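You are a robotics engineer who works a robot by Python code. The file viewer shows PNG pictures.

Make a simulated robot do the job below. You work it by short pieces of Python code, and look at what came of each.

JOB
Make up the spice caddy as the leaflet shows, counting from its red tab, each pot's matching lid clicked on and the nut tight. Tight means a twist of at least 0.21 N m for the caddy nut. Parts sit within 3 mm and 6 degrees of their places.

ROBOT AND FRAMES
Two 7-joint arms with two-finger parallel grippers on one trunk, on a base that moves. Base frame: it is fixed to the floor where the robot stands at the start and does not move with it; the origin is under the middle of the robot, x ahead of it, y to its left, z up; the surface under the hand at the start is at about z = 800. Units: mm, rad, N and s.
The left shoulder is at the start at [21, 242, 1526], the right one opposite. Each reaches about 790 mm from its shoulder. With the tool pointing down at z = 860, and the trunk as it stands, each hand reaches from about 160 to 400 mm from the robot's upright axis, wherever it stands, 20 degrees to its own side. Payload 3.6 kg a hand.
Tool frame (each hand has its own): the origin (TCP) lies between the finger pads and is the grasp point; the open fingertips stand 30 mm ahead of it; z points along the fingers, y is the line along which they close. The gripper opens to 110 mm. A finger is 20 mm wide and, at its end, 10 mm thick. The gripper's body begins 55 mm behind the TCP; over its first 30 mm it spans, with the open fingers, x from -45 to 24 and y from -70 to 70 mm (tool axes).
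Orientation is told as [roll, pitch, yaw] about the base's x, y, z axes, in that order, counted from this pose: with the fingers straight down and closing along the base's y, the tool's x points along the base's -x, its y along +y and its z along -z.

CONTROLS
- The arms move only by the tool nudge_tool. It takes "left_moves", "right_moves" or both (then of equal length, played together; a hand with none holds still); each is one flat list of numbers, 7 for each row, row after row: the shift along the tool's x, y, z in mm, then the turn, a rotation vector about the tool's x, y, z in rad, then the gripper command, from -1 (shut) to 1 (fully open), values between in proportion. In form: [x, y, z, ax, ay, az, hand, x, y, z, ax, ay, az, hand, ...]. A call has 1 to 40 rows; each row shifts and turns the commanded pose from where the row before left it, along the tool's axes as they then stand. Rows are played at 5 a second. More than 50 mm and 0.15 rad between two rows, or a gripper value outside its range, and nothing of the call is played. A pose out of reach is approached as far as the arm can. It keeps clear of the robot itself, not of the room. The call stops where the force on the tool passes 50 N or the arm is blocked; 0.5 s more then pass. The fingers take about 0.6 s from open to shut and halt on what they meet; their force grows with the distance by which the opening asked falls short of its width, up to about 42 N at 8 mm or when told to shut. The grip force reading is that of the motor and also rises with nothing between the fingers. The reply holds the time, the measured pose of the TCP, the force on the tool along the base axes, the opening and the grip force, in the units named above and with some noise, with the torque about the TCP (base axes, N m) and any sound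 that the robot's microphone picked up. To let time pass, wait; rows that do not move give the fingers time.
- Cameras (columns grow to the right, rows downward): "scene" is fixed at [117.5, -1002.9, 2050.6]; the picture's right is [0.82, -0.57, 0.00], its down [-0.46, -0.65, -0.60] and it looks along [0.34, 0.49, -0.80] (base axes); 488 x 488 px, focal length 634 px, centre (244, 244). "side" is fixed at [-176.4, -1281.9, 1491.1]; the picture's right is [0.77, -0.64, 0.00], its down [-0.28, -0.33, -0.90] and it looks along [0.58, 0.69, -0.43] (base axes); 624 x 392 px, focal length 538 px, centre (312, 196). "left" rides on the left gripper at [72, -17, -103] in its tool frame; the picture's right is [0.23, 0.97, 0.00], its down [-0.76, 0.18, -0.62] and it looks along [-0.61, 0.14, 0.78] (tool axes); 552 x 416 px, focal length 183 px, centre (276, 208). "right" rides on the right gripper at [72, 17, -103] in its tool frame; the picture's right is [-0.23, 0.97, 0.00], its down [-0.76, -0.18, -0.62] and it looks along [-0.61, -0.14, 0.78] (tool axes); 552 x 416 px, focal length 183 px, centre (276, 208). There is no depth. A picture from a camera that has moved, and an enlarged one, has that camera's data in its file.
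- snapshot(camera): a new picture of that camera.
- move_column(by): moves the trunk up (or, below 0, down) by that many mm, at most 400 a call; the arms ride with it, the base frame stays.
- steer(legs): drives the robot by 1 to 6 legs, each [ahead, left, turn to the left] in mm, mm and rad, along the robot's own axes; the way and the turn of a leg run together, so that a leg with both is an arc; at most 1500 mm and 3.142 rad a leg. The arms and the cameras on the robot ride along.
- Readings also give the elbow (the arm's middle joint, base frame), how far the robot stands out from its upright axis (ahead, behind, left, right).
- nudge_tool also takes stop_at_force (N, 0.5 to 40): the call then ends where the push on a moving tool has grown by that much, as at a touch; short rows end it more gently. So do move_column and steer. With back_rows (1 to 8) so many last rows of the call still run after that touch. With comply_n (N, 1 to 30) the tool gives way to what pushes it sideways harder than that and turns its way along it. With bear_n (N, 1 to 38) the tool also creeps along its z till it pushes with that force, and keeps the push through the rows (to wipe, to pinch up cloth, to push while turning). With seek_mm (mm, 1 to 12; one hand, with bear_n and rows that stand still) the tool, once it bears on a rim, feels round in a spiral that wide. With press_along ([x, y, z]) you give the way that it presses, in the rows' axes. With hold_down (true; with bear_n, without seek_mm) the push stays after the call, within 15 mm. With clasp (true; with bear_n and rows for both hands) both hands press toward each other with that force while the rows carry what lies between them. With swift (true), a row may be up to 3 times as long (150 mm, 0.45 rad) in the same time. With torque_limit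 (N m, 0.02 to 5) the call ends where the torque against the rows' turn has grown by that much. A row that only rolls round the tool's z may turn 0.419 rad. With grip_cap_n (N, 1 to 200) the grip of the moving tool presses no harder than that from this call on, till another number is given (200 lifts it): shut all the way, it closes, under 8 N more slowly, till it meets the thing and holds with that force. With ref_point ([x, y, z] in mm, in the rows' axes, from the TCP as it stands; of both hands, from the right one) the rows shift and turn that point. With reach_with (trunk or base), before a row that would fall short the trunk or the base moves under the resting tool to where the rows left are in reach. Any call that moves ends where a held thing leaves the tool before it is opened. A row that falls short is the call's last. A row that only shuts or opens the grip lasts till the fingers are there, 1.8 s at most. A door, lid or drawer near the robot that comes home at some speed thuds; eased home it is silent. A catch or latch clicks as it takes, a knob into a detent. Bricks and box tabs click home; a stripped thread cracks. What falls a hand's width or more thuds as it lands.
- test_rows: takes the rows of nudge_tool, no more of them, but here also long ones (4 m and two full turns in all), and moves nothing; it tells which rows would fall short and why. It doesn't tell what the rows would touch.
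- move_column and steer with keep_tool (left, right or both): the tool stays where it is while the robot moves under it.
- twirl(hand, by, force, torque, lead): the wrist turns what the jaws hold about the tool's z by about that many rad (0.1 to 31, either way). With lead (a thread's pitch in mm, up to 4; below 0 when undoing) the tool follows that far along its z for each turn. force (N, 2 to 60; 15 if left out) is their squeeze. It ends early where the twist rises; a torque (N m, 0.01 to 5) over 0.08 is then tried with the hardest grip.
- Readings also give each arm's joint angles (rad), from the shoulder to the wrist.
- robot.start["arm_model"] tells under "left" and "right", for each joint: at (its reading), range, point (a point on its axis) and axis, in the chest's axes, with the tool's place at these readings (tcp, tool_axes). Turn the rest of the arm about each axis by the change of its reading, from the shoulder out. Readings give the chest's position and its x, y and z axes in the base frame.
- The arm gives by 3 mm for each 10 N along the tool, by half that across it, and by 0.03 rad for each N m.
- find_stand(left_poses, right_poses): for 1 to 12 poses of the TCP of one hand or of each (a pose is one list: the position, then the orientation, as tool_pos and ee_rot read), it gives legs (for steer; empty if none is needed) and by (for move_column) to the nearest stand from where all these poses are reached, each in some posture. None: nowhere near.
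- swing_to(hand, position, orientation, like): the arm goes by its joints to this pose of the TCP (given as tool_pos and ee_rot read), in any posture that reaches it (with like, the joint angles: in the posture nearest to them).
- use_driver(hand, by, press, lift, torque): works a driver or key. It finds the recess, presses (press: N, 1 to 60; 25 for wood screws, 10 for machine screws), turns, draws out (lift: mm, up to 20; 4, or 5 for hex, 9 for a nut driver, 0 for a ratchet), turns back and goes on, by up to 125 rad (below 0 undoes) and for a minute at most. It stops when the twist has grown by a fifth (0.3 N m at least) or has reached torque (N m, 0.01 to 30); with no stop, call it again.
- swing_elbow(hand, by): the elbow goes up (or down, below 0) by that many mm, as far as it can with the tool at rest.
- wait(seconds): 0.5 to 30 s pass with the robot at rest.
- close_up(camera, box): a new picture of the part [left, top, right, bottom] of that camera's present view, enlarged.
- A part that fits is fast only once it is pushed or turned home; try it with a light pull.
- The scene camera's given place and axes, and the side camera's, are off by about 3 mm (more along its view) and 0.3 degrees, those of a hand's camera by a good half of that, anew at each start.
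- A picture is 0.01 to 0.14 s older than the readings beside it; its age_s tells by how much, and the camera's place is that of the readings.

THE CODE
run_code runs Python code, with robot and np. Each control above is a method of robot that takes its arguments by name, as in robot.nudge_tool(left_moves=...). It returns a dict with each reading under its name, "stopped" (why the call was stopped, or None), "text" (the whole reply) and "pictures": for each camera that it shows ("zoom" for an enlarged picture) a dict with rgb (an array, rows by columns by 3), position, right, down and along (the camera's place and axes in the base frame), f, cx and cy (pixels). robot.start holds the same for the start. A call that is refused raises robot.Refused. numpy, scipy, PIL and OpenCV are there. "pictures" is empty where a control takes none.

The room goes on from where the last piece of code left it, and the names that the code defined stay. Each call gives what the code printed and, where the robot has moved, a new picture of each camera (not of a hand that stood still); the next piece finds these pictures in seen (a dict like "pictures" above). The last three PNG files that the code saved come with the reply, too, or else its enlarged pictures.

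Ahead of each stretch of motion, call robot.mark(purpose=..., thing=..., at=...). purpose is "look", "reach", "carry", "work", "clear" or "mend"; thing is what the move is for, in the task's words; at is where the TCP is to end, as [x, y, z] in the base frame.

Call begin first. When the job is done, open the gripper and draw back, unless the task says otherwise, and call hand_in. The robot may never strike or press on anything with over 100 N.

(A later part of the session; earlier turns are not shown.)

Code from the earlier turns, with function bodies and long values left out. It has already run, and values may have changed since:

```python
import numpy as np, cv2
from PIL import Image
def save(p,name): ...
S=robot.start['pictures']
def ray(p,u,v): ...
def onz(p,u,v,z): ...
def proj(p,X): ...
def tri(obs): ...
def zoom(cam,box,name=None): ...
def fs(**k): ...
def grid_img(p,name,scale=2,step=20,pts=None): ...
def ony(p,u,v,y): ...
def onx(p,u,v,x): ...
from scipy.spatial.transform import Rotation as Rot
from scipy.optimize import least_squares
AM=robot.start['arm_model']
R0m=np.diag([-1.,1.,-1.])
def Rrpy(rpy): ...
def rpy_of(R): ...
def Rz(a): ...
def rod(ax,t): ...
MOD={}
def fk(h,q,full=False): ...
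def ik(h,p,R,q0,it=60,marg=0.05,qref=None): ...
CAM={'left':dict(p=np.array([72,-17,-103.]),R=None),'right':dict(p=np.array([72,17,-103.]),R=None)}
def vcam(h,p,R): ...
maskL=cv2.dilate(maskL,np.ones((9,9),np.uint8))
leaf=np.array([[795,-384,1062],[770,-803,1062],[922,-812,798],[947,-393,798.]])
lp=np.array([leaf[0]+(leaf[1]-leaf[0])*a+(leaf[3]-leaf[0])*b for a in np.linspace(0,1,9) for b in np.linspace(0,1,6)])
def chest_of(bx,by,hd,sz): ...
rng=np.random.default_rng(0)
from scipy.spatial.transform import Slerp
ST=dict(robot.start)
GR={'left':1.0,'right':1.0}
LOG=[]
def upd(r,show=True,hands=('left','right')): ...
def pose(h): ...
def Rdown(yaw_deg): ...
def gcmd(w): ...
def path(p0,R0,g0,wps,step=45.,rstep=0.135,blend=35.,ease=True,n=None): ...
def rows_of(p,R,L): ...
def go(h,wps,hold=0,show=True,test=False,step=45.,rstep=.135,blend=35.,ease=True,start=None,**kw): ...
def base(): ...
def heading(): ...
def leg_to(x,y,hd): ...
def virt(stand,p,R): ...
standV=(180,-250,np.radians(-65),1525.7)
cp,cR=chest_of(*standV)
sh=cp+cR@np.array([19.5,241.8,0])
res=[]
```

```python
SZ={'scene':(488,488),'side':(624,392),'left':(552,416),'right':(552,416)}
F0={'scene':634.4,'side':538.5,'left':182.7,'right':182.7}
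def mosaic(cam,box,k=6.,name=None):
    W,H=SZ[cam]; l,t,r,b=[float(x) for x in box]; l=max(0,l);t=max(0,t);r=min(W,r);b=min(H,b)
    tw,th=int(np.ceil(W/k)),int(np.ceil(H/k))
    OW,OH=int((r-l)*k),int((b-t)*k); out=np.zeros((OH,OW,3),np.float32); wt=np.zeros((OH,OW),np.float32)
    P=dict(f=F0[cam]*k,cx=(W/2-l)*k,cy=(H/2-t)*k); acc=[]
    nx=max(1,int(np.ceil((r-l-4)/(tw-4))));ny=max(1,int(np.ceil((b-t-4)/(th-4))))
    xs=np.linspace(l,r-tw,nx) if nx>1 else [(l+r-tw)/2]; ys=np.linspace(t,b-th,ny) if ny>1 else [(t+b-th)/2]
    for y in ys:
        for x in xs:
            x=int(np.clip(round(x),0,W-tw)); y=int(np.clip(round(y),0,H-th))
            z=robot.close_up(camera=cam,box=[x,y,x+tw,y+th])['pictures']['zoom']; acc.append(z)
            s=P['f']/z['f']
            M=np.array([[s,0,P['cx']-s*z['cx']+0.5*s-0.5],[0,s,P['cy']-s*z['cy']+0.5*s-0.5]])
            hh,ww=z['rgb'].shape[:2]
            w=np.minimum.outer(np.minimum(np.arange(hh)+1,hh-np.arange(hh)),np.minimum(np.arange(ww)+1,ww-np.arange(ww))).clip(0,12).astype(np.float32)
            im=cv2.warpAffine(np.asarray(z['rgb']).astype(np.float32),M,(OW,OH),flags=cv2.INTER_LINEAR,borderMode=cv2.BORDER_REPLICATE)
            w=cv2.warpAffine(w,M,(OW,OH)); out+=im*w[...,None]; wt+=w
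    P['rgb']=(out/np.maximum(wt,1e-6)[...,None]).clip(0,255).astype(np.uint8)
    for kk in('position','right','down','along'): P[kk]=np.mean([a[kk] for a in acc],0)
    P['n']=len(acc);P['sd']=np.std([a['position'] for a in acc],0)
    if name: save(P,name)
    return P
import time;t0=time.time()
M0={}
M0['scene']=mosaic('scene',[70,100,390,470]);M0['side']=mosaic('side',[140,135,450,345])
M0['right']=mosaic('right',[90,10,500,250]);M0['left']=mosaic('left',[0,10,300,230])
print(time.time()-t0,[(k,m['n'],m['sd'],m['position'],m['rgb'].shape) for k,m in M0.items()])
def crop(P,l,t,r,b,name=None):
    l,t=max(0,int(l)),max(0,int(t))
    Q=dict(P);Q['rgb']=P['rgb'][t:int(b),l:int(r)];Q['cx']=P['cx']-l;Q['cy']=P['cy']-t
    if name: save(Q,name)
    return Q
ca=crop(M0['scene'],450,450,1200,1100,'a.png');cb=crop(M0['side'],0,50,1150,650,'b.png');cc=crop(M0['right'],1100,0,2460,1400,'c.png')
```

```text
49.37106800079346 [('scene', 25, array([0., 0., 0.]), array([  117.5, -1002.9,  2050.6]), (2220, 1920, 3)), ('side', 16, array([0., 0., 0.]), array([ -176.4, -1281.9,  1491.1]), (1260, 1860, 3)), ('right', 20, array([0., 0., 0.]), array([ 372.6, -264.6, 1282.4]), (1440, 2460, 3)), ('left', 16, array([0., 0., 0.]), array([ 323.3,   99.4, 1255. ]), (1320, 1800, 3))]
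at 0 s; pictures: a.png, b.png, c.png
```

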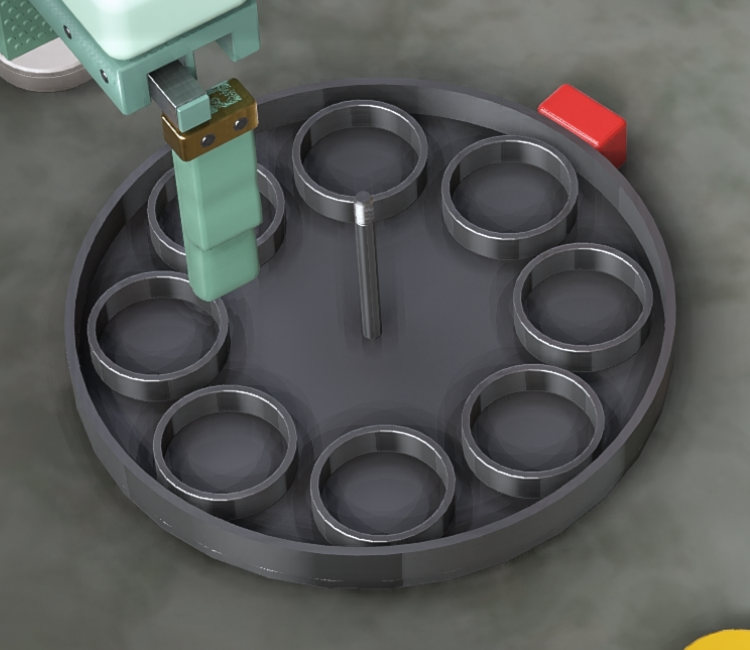

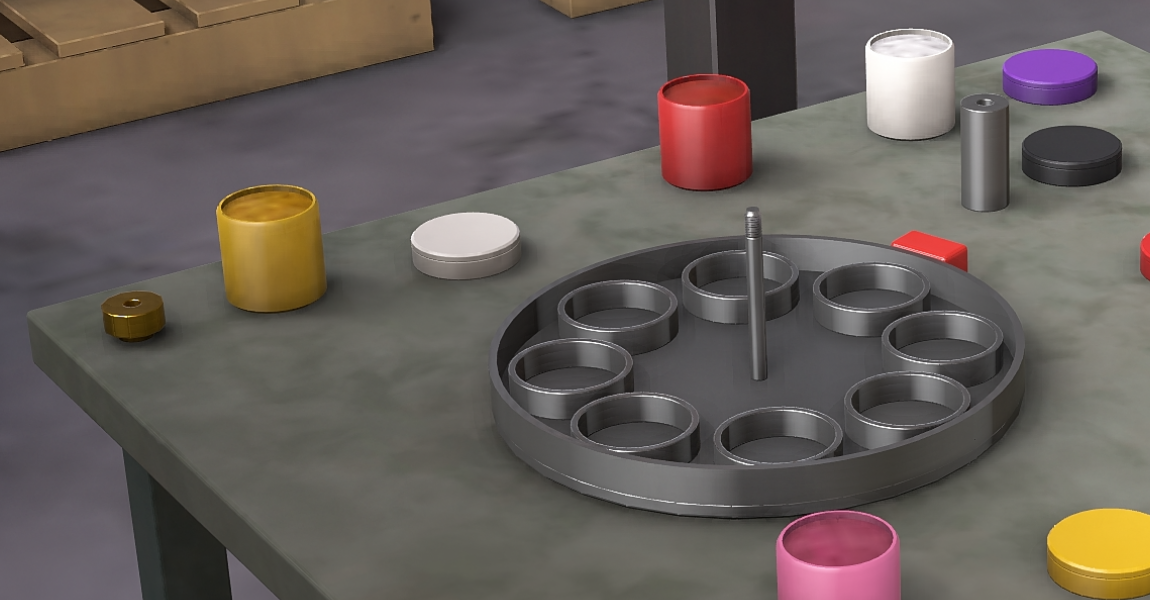

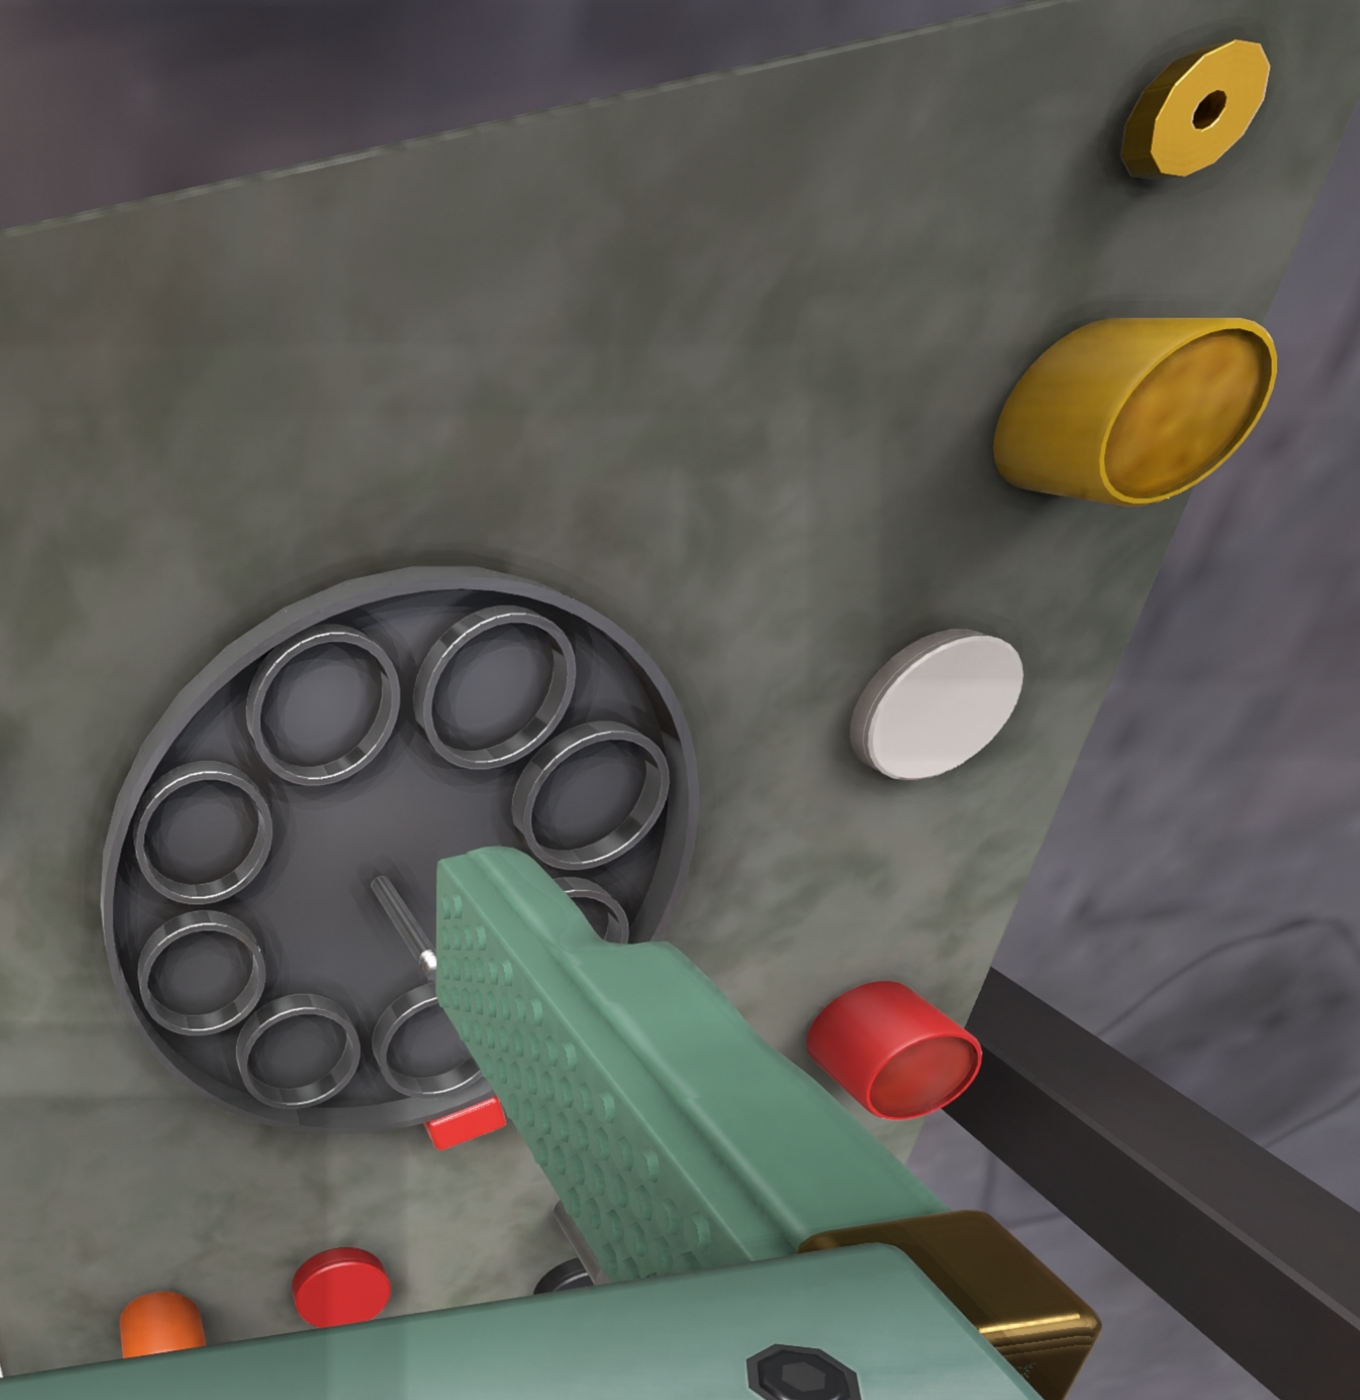

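```python
pV,RV=res[1][3],res[1][4]
robot.mark(purpose='look',thing='leaflet',at=[float(x) for x in pV])
r=upd(robot.steer(legs=[leg_to(180,-250,np.radians(-65))]))
print(ST['stands out'],np.degrees(heading()))
```

```text
t 5.2 stopped: None base [185.7, -247.2, -1.114] chest z 1525.8
  left [464.6, -552.2, 1152.6] [0.0, 0.003, -1.112] F [-0.5, 0.2, -0.3] T [-0.01, -0.04, 0.01] w 110.1 0.1 el [432.7, -283.3, 1237.1] q [0.305, -0.087, -0.321, 1.728, 1.243, -2.786, 1.566]
  right [130.4, -773.4, 1179.4] [-0.001, 0.0, -1.114] F [0.3, 0.7, 0.9] T [0.0, 0.0, -0.02] w 109.7 0.0 el [87.8, -505.7, 1263.7] q [0.475, -0.145, 0.278, 1.635, 1.614, 2.808, 1.576]
[490.0, 309.0, 299.0, 352.0] -63.74757531476551
at 5 s; pictures: scene, right, left, side
```

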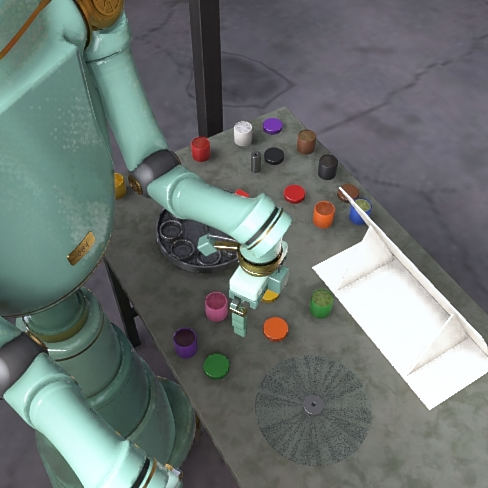

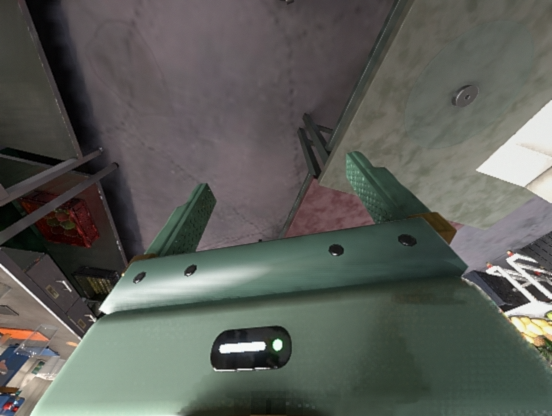

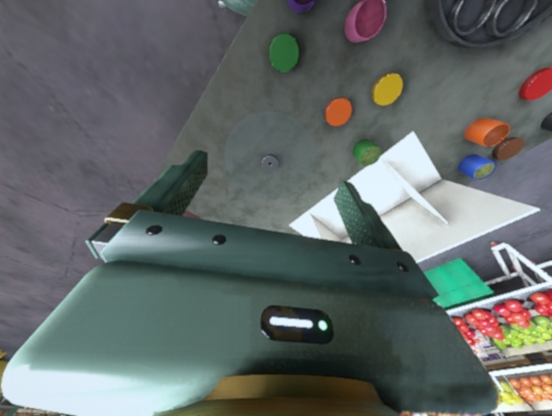

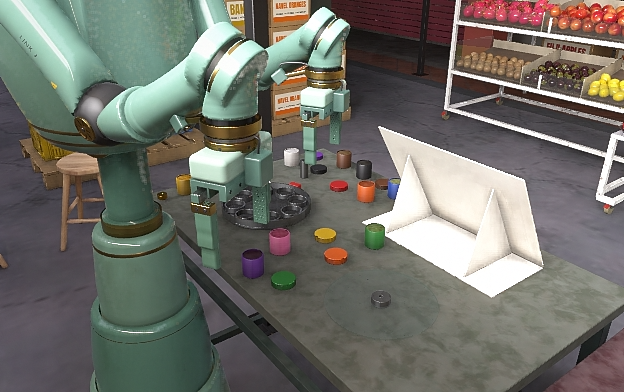

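```python
M1=mosaic('left',[225,0,552,190])
go('left',[(pV,RV,1)],test=True)
r=go('left',[(pV,RV,1)])
cam=robot.snapshot(camera='left')['pictures']['left']
uv=proj(cam,leaf);print(uv)
ML=mosaic('left',[uv[:,0].min()-8,uv[:,1].min()-8,uv[:,0].max()+8,uv[:,1].max()+8],name='a.png')
def rect_leaf(ML,corners_uv,name,W=1680,H=1188):
    Hm=cv2.getPerspectiveTransform(np.float32(corners_uv),np.float32([[30,30],[W-30,30],[W-30,H-30],[30,H-30]]))
    im=cv2.warpPerspective(ML['rgb'],Hm,(W,H),flags=cv2.INTER_CUBIC);Image.fromarray(im).save(name);return im
im=rect_leaf(ML,proj(ML,leaf[[1,0,3,2]]),'b.png')
```

```text
15 rows: every row is in reach
t 8.6 stopped: None base [185.7, -247.0, -1.114] chest z 1526.6
  left [967.7, -312.6, 1324.7] [0.384, -0.113, -1.151] F [-1.0, -0.2, 0.4] T [0.01, -0.03, -0.01] w 110.1 0.0 el [704.0, -121.9, 1424.3] q [0.508, 1.131, -0.08, 1.328, 1.414, -2.073, 0.415]
   > left joints allow a turn about the tool's z of: [3.316, -4.014]
[[ 45.87  39.02]
 [ 17.   247.67]
 [128.39 187.4 ]
 [181.79  74.62]]
at 9 s; pictures: scene, left, side, a.png, b.png
```

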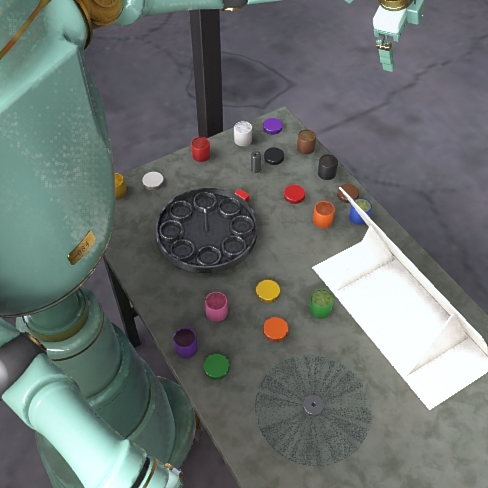

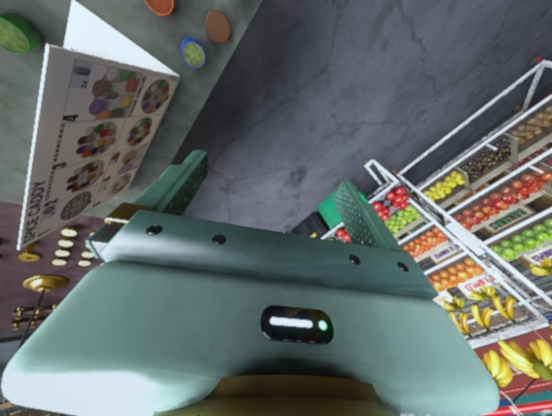

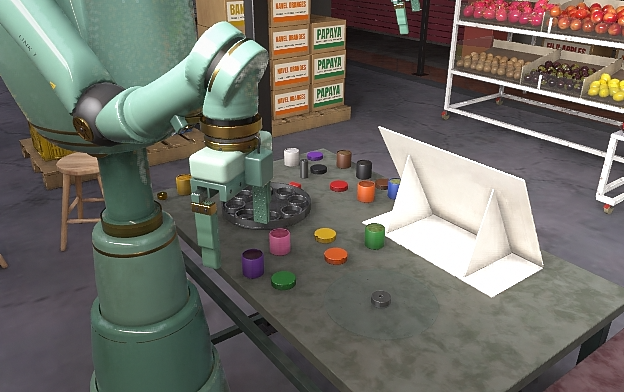

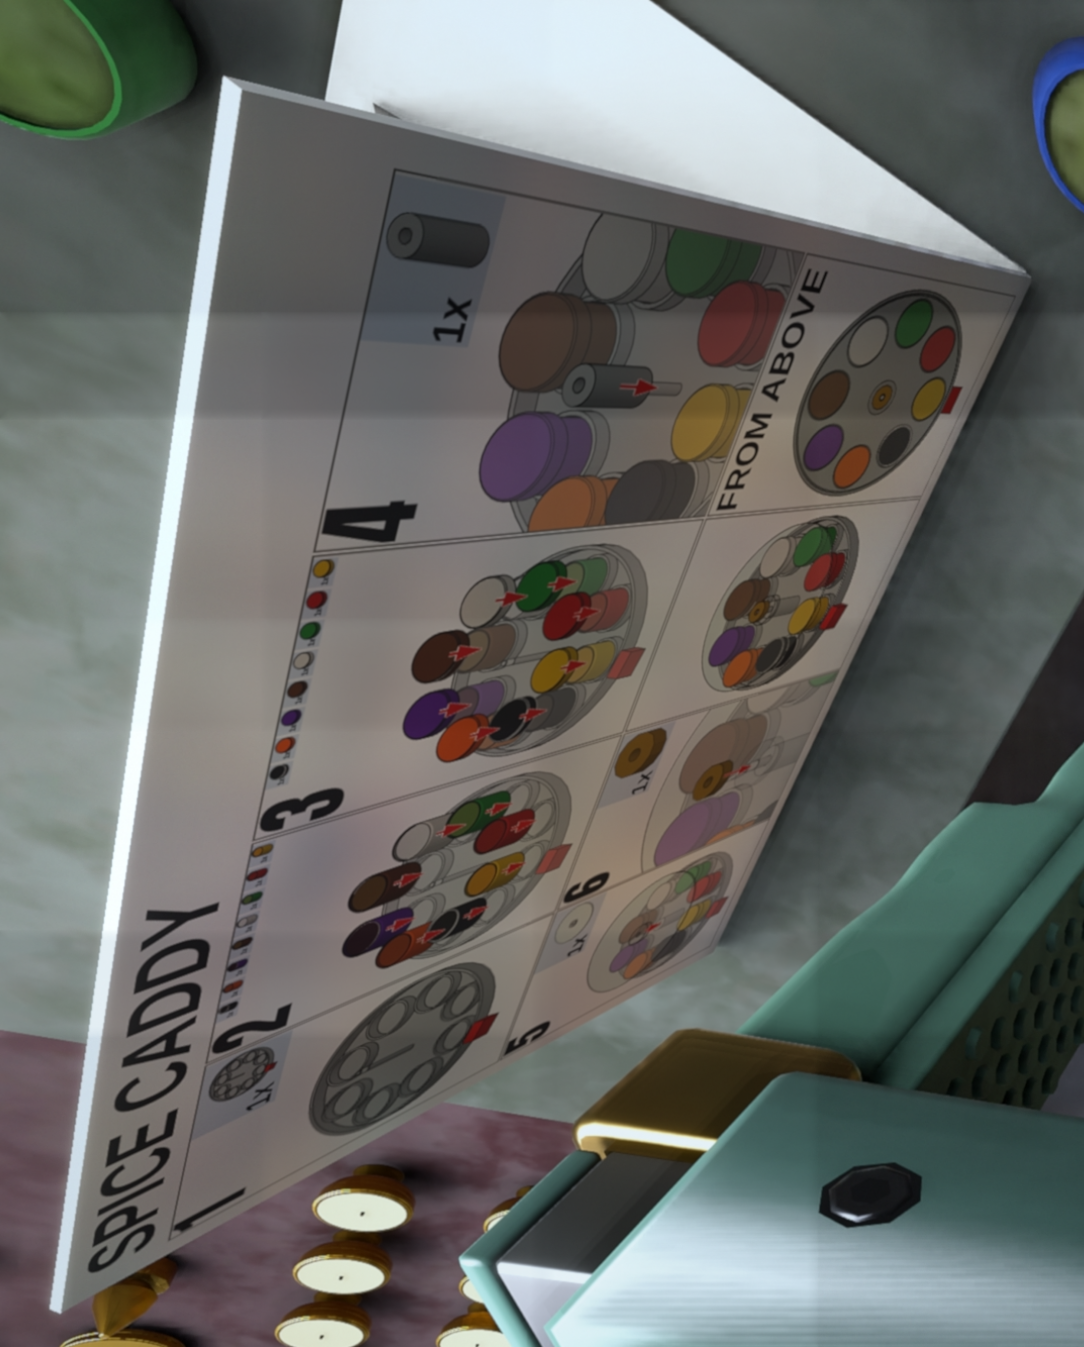

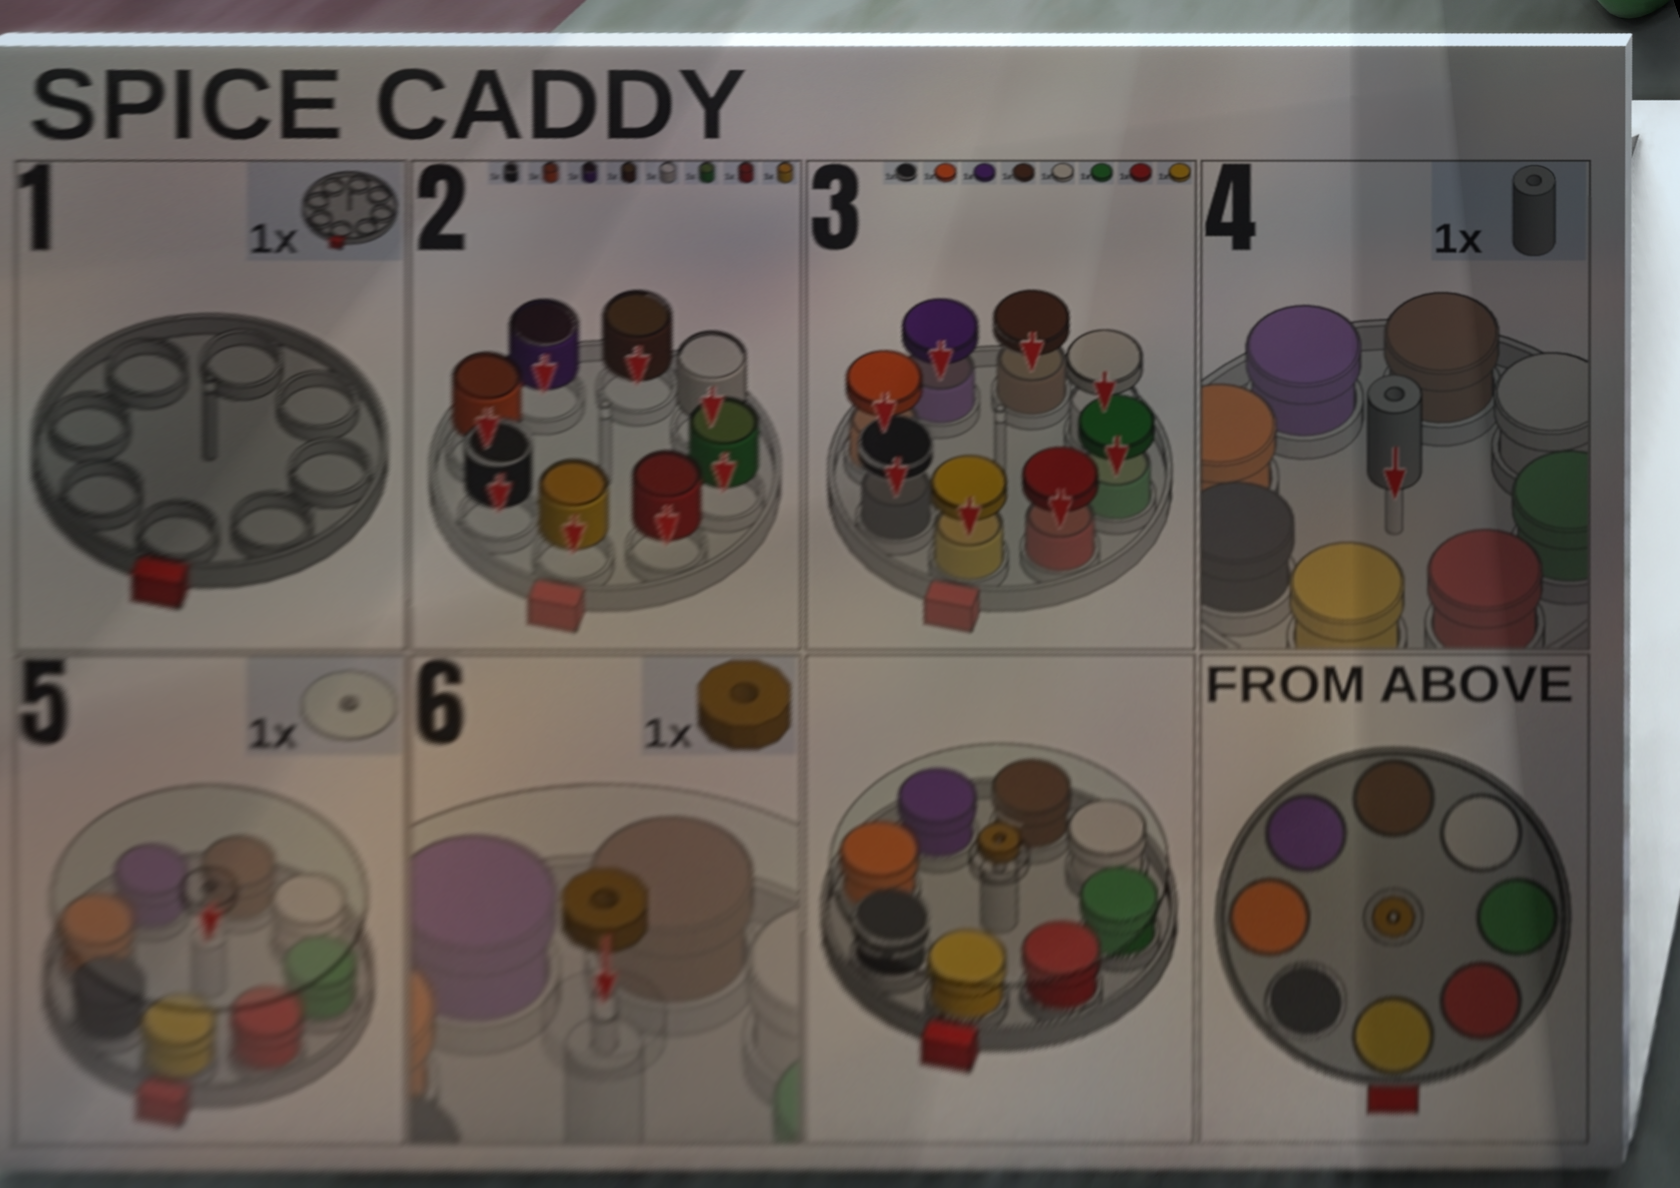

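```python
from scipy.ndimage import map_coordinates
def circ(x,y,z,r,t): return np.stack([x+r*np.cos(t),y+r*np.sin(t),np.full_like(t,z)],1)
def sil_idx(P,x,y,z0,z1,r,n=72,bottom=True,sides=True):
    """fixed sample list (angle, height fraction) on a standing cylinder's outline"""
    c=np.array(P['position']); d=np.hypot(c[0]-x,c[1]-y); a0=np.arctan2(c[1]-y,c[0]-x)
    if d<=r*1.02: t=np.linspace(0,2*np.pi,n,endpoint=False); return t,np.ones(n)
    al=np.arccos(r/d); T=[];Hh=[]
    t=np.linspace(a0+al+.05,a0+2*np.pi-al-.05,n//2+8);T+=list(t);Hh+=[1]*len(t)
    if bottom: t=np.linspace(a0-al+.05,a0+al-.05,n//2-8);T+=list(t);Hh+=[0]*len(t)
    if sides:
        m=int(np.clip((z1-z0)/4,2,12))
        for s in(-1,1): T+=[a0+s*al]*m;Hh+=list(np.linspace(.12,.88,m))
    return np.array(T),np.array(Hh,float)
def cylpts(x,y,z0,z1,r,T,Hh): return np.stack([x+r*np.cos(T),y+r*np.sin(T),z0+(z1-z0)*Hh],1)
def cylnorm(P,X,T,Hh,x,y):
    tan=np.stack([-np.sin(T),np.cos(T),0*T],1); side=(Hh>0)&(Hh<1); tan[side]=[0,0,1]
    d=proj(P,X+tan*.1)-proj(P,X); n=np.stack([d[:,1],-d[:,0]],1); n/=np.linalg.norm(n,axis=1)[:,None]+1e-12
    out=np.stack([np.cos(T),np.sin(T),0*T],1); sg=np.sign(((proj(P,X+out*.1)-proj(P,X))*n).sum(1)); return n*sg[:,None]
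def smooth(P):
    if 'sm' not in P or P['sm'].shape!=P['rgb'].shape: P['sm']=cv2.GaussianBlur(P['rgb'].astype(np.float32),(0,0),0.9)
    return P['sm']
def edges(P,uv,n,w,chroma=1.5):
    im=smooth(P); s=np.arange(-w-1,w+1.01,.5); U=uv[:,None,:]+n[:,None,:]*s[None,:,None]-0.5
    ok=(U[...,0].min(1)>1)&(U[...,1].min(1)>1)&(U[...,0].max(1)<im.shape[1]-2)&(U[...,1].max(1)<im.shape[0]-2)
    V=np.stack([map_coordinates(im[...,c],[U[...,1],U[...,0]],order=1,mode='nearest') for c in range(3)],-1)
    D=V[:,4:]-V[:,:-4]; m=D.mean(-1,keepdims=True); G=np.sqrt((m[...,0]**2)+chroma**2*((D-m)**2).sum(-1)); s=s[2:-2]
    i=(G*np.exp(-0.5*(s/(w*1.0))**2)).argmax(1).clip(1,len(s)-2); k=np.arange(len(i))
    a,b,c=G[k,i-1],G[k,i],G[k,i+1]; off=s[i]+.5*np.clip(.5*(a-c)/(a-2*b+c-1e-9),-1,1)
    return uv+n*off[:,None],ok&(b>4),b
def fit_cyl(P,x,y,z0,z1,r,free='xy',ws=(14,8,4,3),keep=None,**kw):
    v=dict(x=x,y=y,a=z0,b=z1,r=r,z=0.)
    for w in ws:
        T,Hh=sil_idx(P,v['x'],v['y'],v['a'],v['b'],v['r'],**kw)
        f=lambda v:cylpts(v['x'],v['y'],v['a']+v['z'],v['b']+v['z'],v['r'],T,Hh)
        X=f(v);uv=proj(P,X);n=cylnorm(P,X,T,Hh,v['x'],v['y']);E,ok,g=edges(P,uv,n,w)
        if keep is not None: ok&=keep(P,uv,X)
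        if ok.sum()<8: return None
        def res(p):
            u=dict(v);u.update(zip(free,p));return ((proj(P,f(u))-E)*n).sum(1)[ok]
        o=least_squares(res,[v[k] for k in free],loss='cauchy',f_scale=max(.6,w/5));v.update(zip(free,o.x))
    v['a']+=v['z'];v['b']+=v['z']
    v.update(rms=float(np.median(np.abs(o.fun))),inl=float((np.abs(o.fun)<1.2).mean()),n=int(ok.sum()),E=E[ok],N=n[ok],T=T[ok],H=Hh[ok],res=o.fun);return v
def drawfit(P,fits=(),curves=(),name=None,scale=1,box=None):
    im=np.ascontiguousarray(P['rgb']).copy()
    if scale!=1: im=cv2.resize(im,None,fx=scale,fy=scale,interpolation=cv2.INTER_CUBIC)
    C=list(curves);t=np.linspace(0,2*np.pi,60)
    for v in fits:
        if v is None: continue
        C+=[circ(v['x'],v['y'],v['a'],v['r'],t),circ(v['x'],v['y'],v['b'],v['r'],t)]
        for e,rr in zip(v['E'],v['res']): cv2.circle(im,tuple(np.round(e*scale-.5).astype(int).tolist()),1,(0,255,0) if abs(rr)<1.2 else (255,0,255),-1)
    for X in C:
        for e in proj(P,X):
            if np.all(np.abs(e)<1e4): cv2.circle(im,tuple(np.round(e*scale-.5).astype(int).tolist()),0 if scale==1 and im.shape[0]<500 else 1,(0,255,255),-1)
    if box is not None: im=im[max(0,int(box[1]*scale)):int(box[3]*scale),max(0,int(box[0]*scale)):int(box[2]*scale)]
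    if name: Image.fromarray(im).save(name)
    return im
IT={'Pyellow':(480.2,98.5),'Pred':(737.2,89.8),'Pwhite':(864.6,71.5),'Pbrown':(988.9,-54),'Pblack':(976,-161.5),'Porange':(865.8,-281.5),'Ppink':(497.5,-351.9),'Pgreen':(696.7,-480.7),'Ppurple':(392.7,-389.8),'Pblue':(946.5,-326.3),
'Lpurple':(966.6,69.9),'Lblack':(896.9,-31.3),'Lred':(858,-173.4),'Lyellow':(624.1,-376.4),'Lorange':(580.3,-465.8),'Lgreen':(420.9,-466.1),'Lbrown':(974.6,-251.4),'Lwhite':(579,81.5),'sleeve':(831.1,-36.2),'nut':(406.1,105.7),'hub':(533,-658.3)}
DIM={'P':(796,846,23.5),'L':(796,809,25),'s':(796,854,12),'n':(796,812,15),'h':(799,813,16)}
FIT={}
VIEWS={'scene':M0['scene'],'side':M0['side'],'r0':M0['right'],'l0':M0['left'],'l1':M1}
for vn,P in VIEWS.items():
    fl=[]
    for k,(x,y) in IT.items():
        z0,z1,r=DIM[k[0]]; uv=proj(P,[x,y,z1])
        if not(0<uv[0]<P['rgb'].shape[1] and 0<uv[1]<P['rgb'].shape[0]): continue
        v=fit_cyl(P,x,y,z0,z1,r,ws=(20,12,8))
        if v: v=fit_cyl(P,v['x'],v['y'],z0,z1,r,free='xybr',ws=(8,5,3))
        if v: FIT[vn,k]=v; fl.append(v); print(vn,k,'%.1f %.1f h %.1f r %.2f rms %.2f inl %.2f'%(v['x'],v['y'],v['b']-v['a'],v['r'],v['rms'],v['inl']))
    if vn in('scene','side','l1'): drawfit(P,fl,name=vn+'.png')
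```

```text
scene Pyellow 482.2 104.5 h 47.1 r 24.90 rms 0.22 inl 0.97
scene Pred 738.2 91.2 h 47.4 r 24.85 rms 0.20 inl 1.00
scene Pwhite 868.1 75.4 h 47.5 r 24.76 rms 0.22 inl 0.98
scene Pbrown 992.6 -51.4 h 47.2 r 24.80 rms 0.17 inl 1.00
scene Pblack 979.7 -159.6 h 46.7 r 24.81 rms 0.16 inl 0.98
scene Porange 866.3 -281.4 h 47.0 r 24.86 rms 0.26 inl 1.00
scene Ppink 496.3 -352.0 h 46.3 r 24.96 rms 0.20 inl 0.99
scene Pgreen 695.5 -482.0 h 46.4 r 24.89 rms 0.27 inl 0.96
scene Ppurple 390.6 -390.5 h 46.4 r 24.87 rms 0.20 inl 0.99
scene Pblue 949.4 -325.4 h 47.1 r 24.88 rms 0.18 inl 0.91
scene Lpurple 965.6 68.0 h 13.4 r 27.43 rms 0.17 inl 1.00
scene Lblack 897.8 -30.8 h 13.1 r 27.65 rms 0.09 inl 1.00
scene Lred 865.9 -164.6 h 0.2 r 27.83 rms 0.17 inl 0.99
scene Lyellow 628.6 -370.1 h -0.3 r 28.02 rms 0.18 inl 1.00
scene Lorange 582.3 -462.1 h -0.7 r 28.07 rms 0.12 inl 1.00
scene Lgreen 422.1 -462.7 h -0.7 r 28.00 rms 0.16 inl 1.00
scene Lbrown 984.1 -244.3 h 0.1 r 27.84 rms 0.19 inl 0.89
scene Lwhite 578.8 86.6 h 17.5 r 22.54 rms 1.20 inl 0.50
scene sleeve 830.3 -38.2 h 57.9 r 12.90 rms 0.22 inl 0.98
scene nut 407.1 110.1 h 11.6 r 14.69 rms 0.24 inl 1.00
scene hub 538.0 -653.4 h -1.9 r 21.33 rms 0.21 inl 0.87
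side Pyellow 482.3 105.5 h 48.1 r 24.89 rms 0.14 inl 0.93
side Pred 738.6 92.9 h 48.3 r 24.85 rms 0.22 inl 0.97
side Pwhite 869.1 77.9 h 48.1 r 24.78 rms 0.20 inl 0.98
side Pbrown 992.3 -51.1 h 48.6 r 24.74 rms 0.35 inl 0.95
side Pblack 979.7 -159.2 h 48.5 r 24.71 rms 0.37 inl 0.93
side Porange 868.1 -279.9 h 47.9 r 24.87 rms 0.17 inl 0.97
side Ppink 497.6 -351.8 h 47.6 r 24.98 rms 0.26 inl 0.91
side Pgreen 697.2 -481.5 h 47.5 r 24.75 rms 0.32 inl 1.00
side Ppurple 391.8 -390.6 h 47.6 r 24.91 rms 0.24 inl 0.93
side Pblue 952.4 -323.9 h 43.5 r 25.66 rms 0.23 inl 0.92
side Lpurple 964.8 68.0 h 13.9 r 27.39 rms 0.17 inl 1.00
side Lblack 896.8 -31.2 h 13.8 r 27.42 rms 0.16 inl 1.00
side Lred 857.9 -173.6 h 13.7 r 27.40 rms 0.20 inl 1.00
side Lyellow 623.6 -377.5 h 13.2 r 27.54 rms 0.23 inl 1.00
side Lorange 577.7 -468.9 h 13.3 r 27.54 rms 0.21 inl 1.00
side Lgreen 418.7 -470.3 h 13.6 r 27.50 rms 0.21 inl 0.99
side Lbrown 971.8 -253.4 h 16.4 r 24.70 rms 0.36 inl 0.82
side Lwhite 578.1 79.6 h 13.2 r 27.38 rms 0.17 inl 0.97
side sleeve 829.4 -38.5 h 57.6 r 12.95 rms 0.16 inl 0.85
side nut 409.0 114.1 h 11.7 r 14.61 rms 0.13 inl 1.00
side hub 547.1 -647.4 h 0.0 r 20.69 rms 0.17 inl 0.83
r0 Pyellow 486.0 103.2 h 47.4 r 25.32 rms 0.23 inl 0.94
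r0 Pred 746.3 89.9 h 48.0 r 25.32 rms 0.21 inl 0.94
r0 Pwhite 832.8 49.7 h 49.2 r 26.10 rms 0.39 inl 0.81
r0 Porange 875.4 -288.5 h 1772.1 r 25.13 rms 0.04 inl 1.00
r0 Ppink 498.2 -357.6 h 52.9 r 23.39 rms 0.83 inl 0.57
r0 Pgreen 700.9 -491.3 h 47.1 r 25.22 rms 0.25 inl 0.93
r0 Ppurple 391.4 -394.5 h 60.3 r 21.98 rms 0.25 inl 0.75
r0 Lblack 907.9 -32.6 h -225464978.6 r 28.85 rms 0.06 inl 0.88
r0 Lred 867.0 -177.8 h 13.1 r 27.91 rms 0.14 inl 0.83
r0 Lyellow 634.8 -386.5 h -0.1 r 28.77 rms 0.13 inl 0.99
r0 Lorange 586.7 -480.9 h 0.1 r 28.73 rms 0.11 inl 0.99
r0 Lgreen 422.0 -481.1 h -0.6 r 28.82 rms 0.13 inl 1.00
r0 Lwhite 589.6 87.4 h 0.1 r 28.88 rms 0.14 inl 0.95
r0 sleeve 831.2 -37.7 h 61.0 r 11.33 rms 0.45 inl 0.75
r0 nut 409.2 108.3 h 12.1 r 14.99 rms 0.47 inl 0.91
r0 hub 540.4 -676.8 h -0.1 r 21.39 rms 0.30 inl 0.88
l0 Pyellow 485.1 97.0 h 45.7 r 25.02 rms 0.18 inl 1.00
l0 Pred 741.9 85.4 h 3299.7 r 24.67 rms 0.35 inl 0.67
l0 Ppink 501.8 -360.4 h 45.9 r 25.14 rms 0.25 inl 0.87
l0 Pgreen 701.3 -485.3 h 50.9 r 23.39 rms 0.49 inl 0.77
l0 Lyellow 629.1 -381.6 h 13.3 r 27.58 rms 0.21 inl 0.99
l0 Lorange 583.7 -473.1 h 13.3 r 27.70 rms 0.22 inl 1.00
l0 Lwhite 589.1 73.4 h -0.4 r 28.59 rms 0.15 inl 1.00
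l0 nut 411.8 98.9 h -0.2 r 15.38 rms 0.33 inl 1.00
l1 Porange 867.8 -286.9 h 47.3 r 25.00 rms 0.26 inl 0.88
l1 Ppink 495.2 -359.5 h 52.2 r 23.51 rms 1.03 inl 0.60
l1 Pgreen 697.5 -488.3 h 46.3 r 24.94 rms 0.19 inl 0.94
l1 Pblue 951.4 -330.7 h 47.5 r 24.98 rms 0.31 inl 0.87
l1 Lred 858.5 -178.9 h 12.7 r 27.63 rms 0.13 inl 1.00
l1 Lyellow 630.7 -379.3 h -0.9 r 28.67 rms 0.14 inl 1.00
l1 Lorange 583.9 -473.2 h -1.3 r 28.71 rms 0.23 inl 1.00
l1 Lgreen 425.2 -445.4 h -646.9 r 68.70 rms 0.20 inl 1.00
l1 Lbrown 975.4 -257.3 h 13.4 r 27.40 rms 0.26 inl 0.92
l1 hub 538.6 -668.7 h 0.2 r 21.77 rms 0.08 inl 1.00
at 9 s; pictures: side.png, l1.png
```

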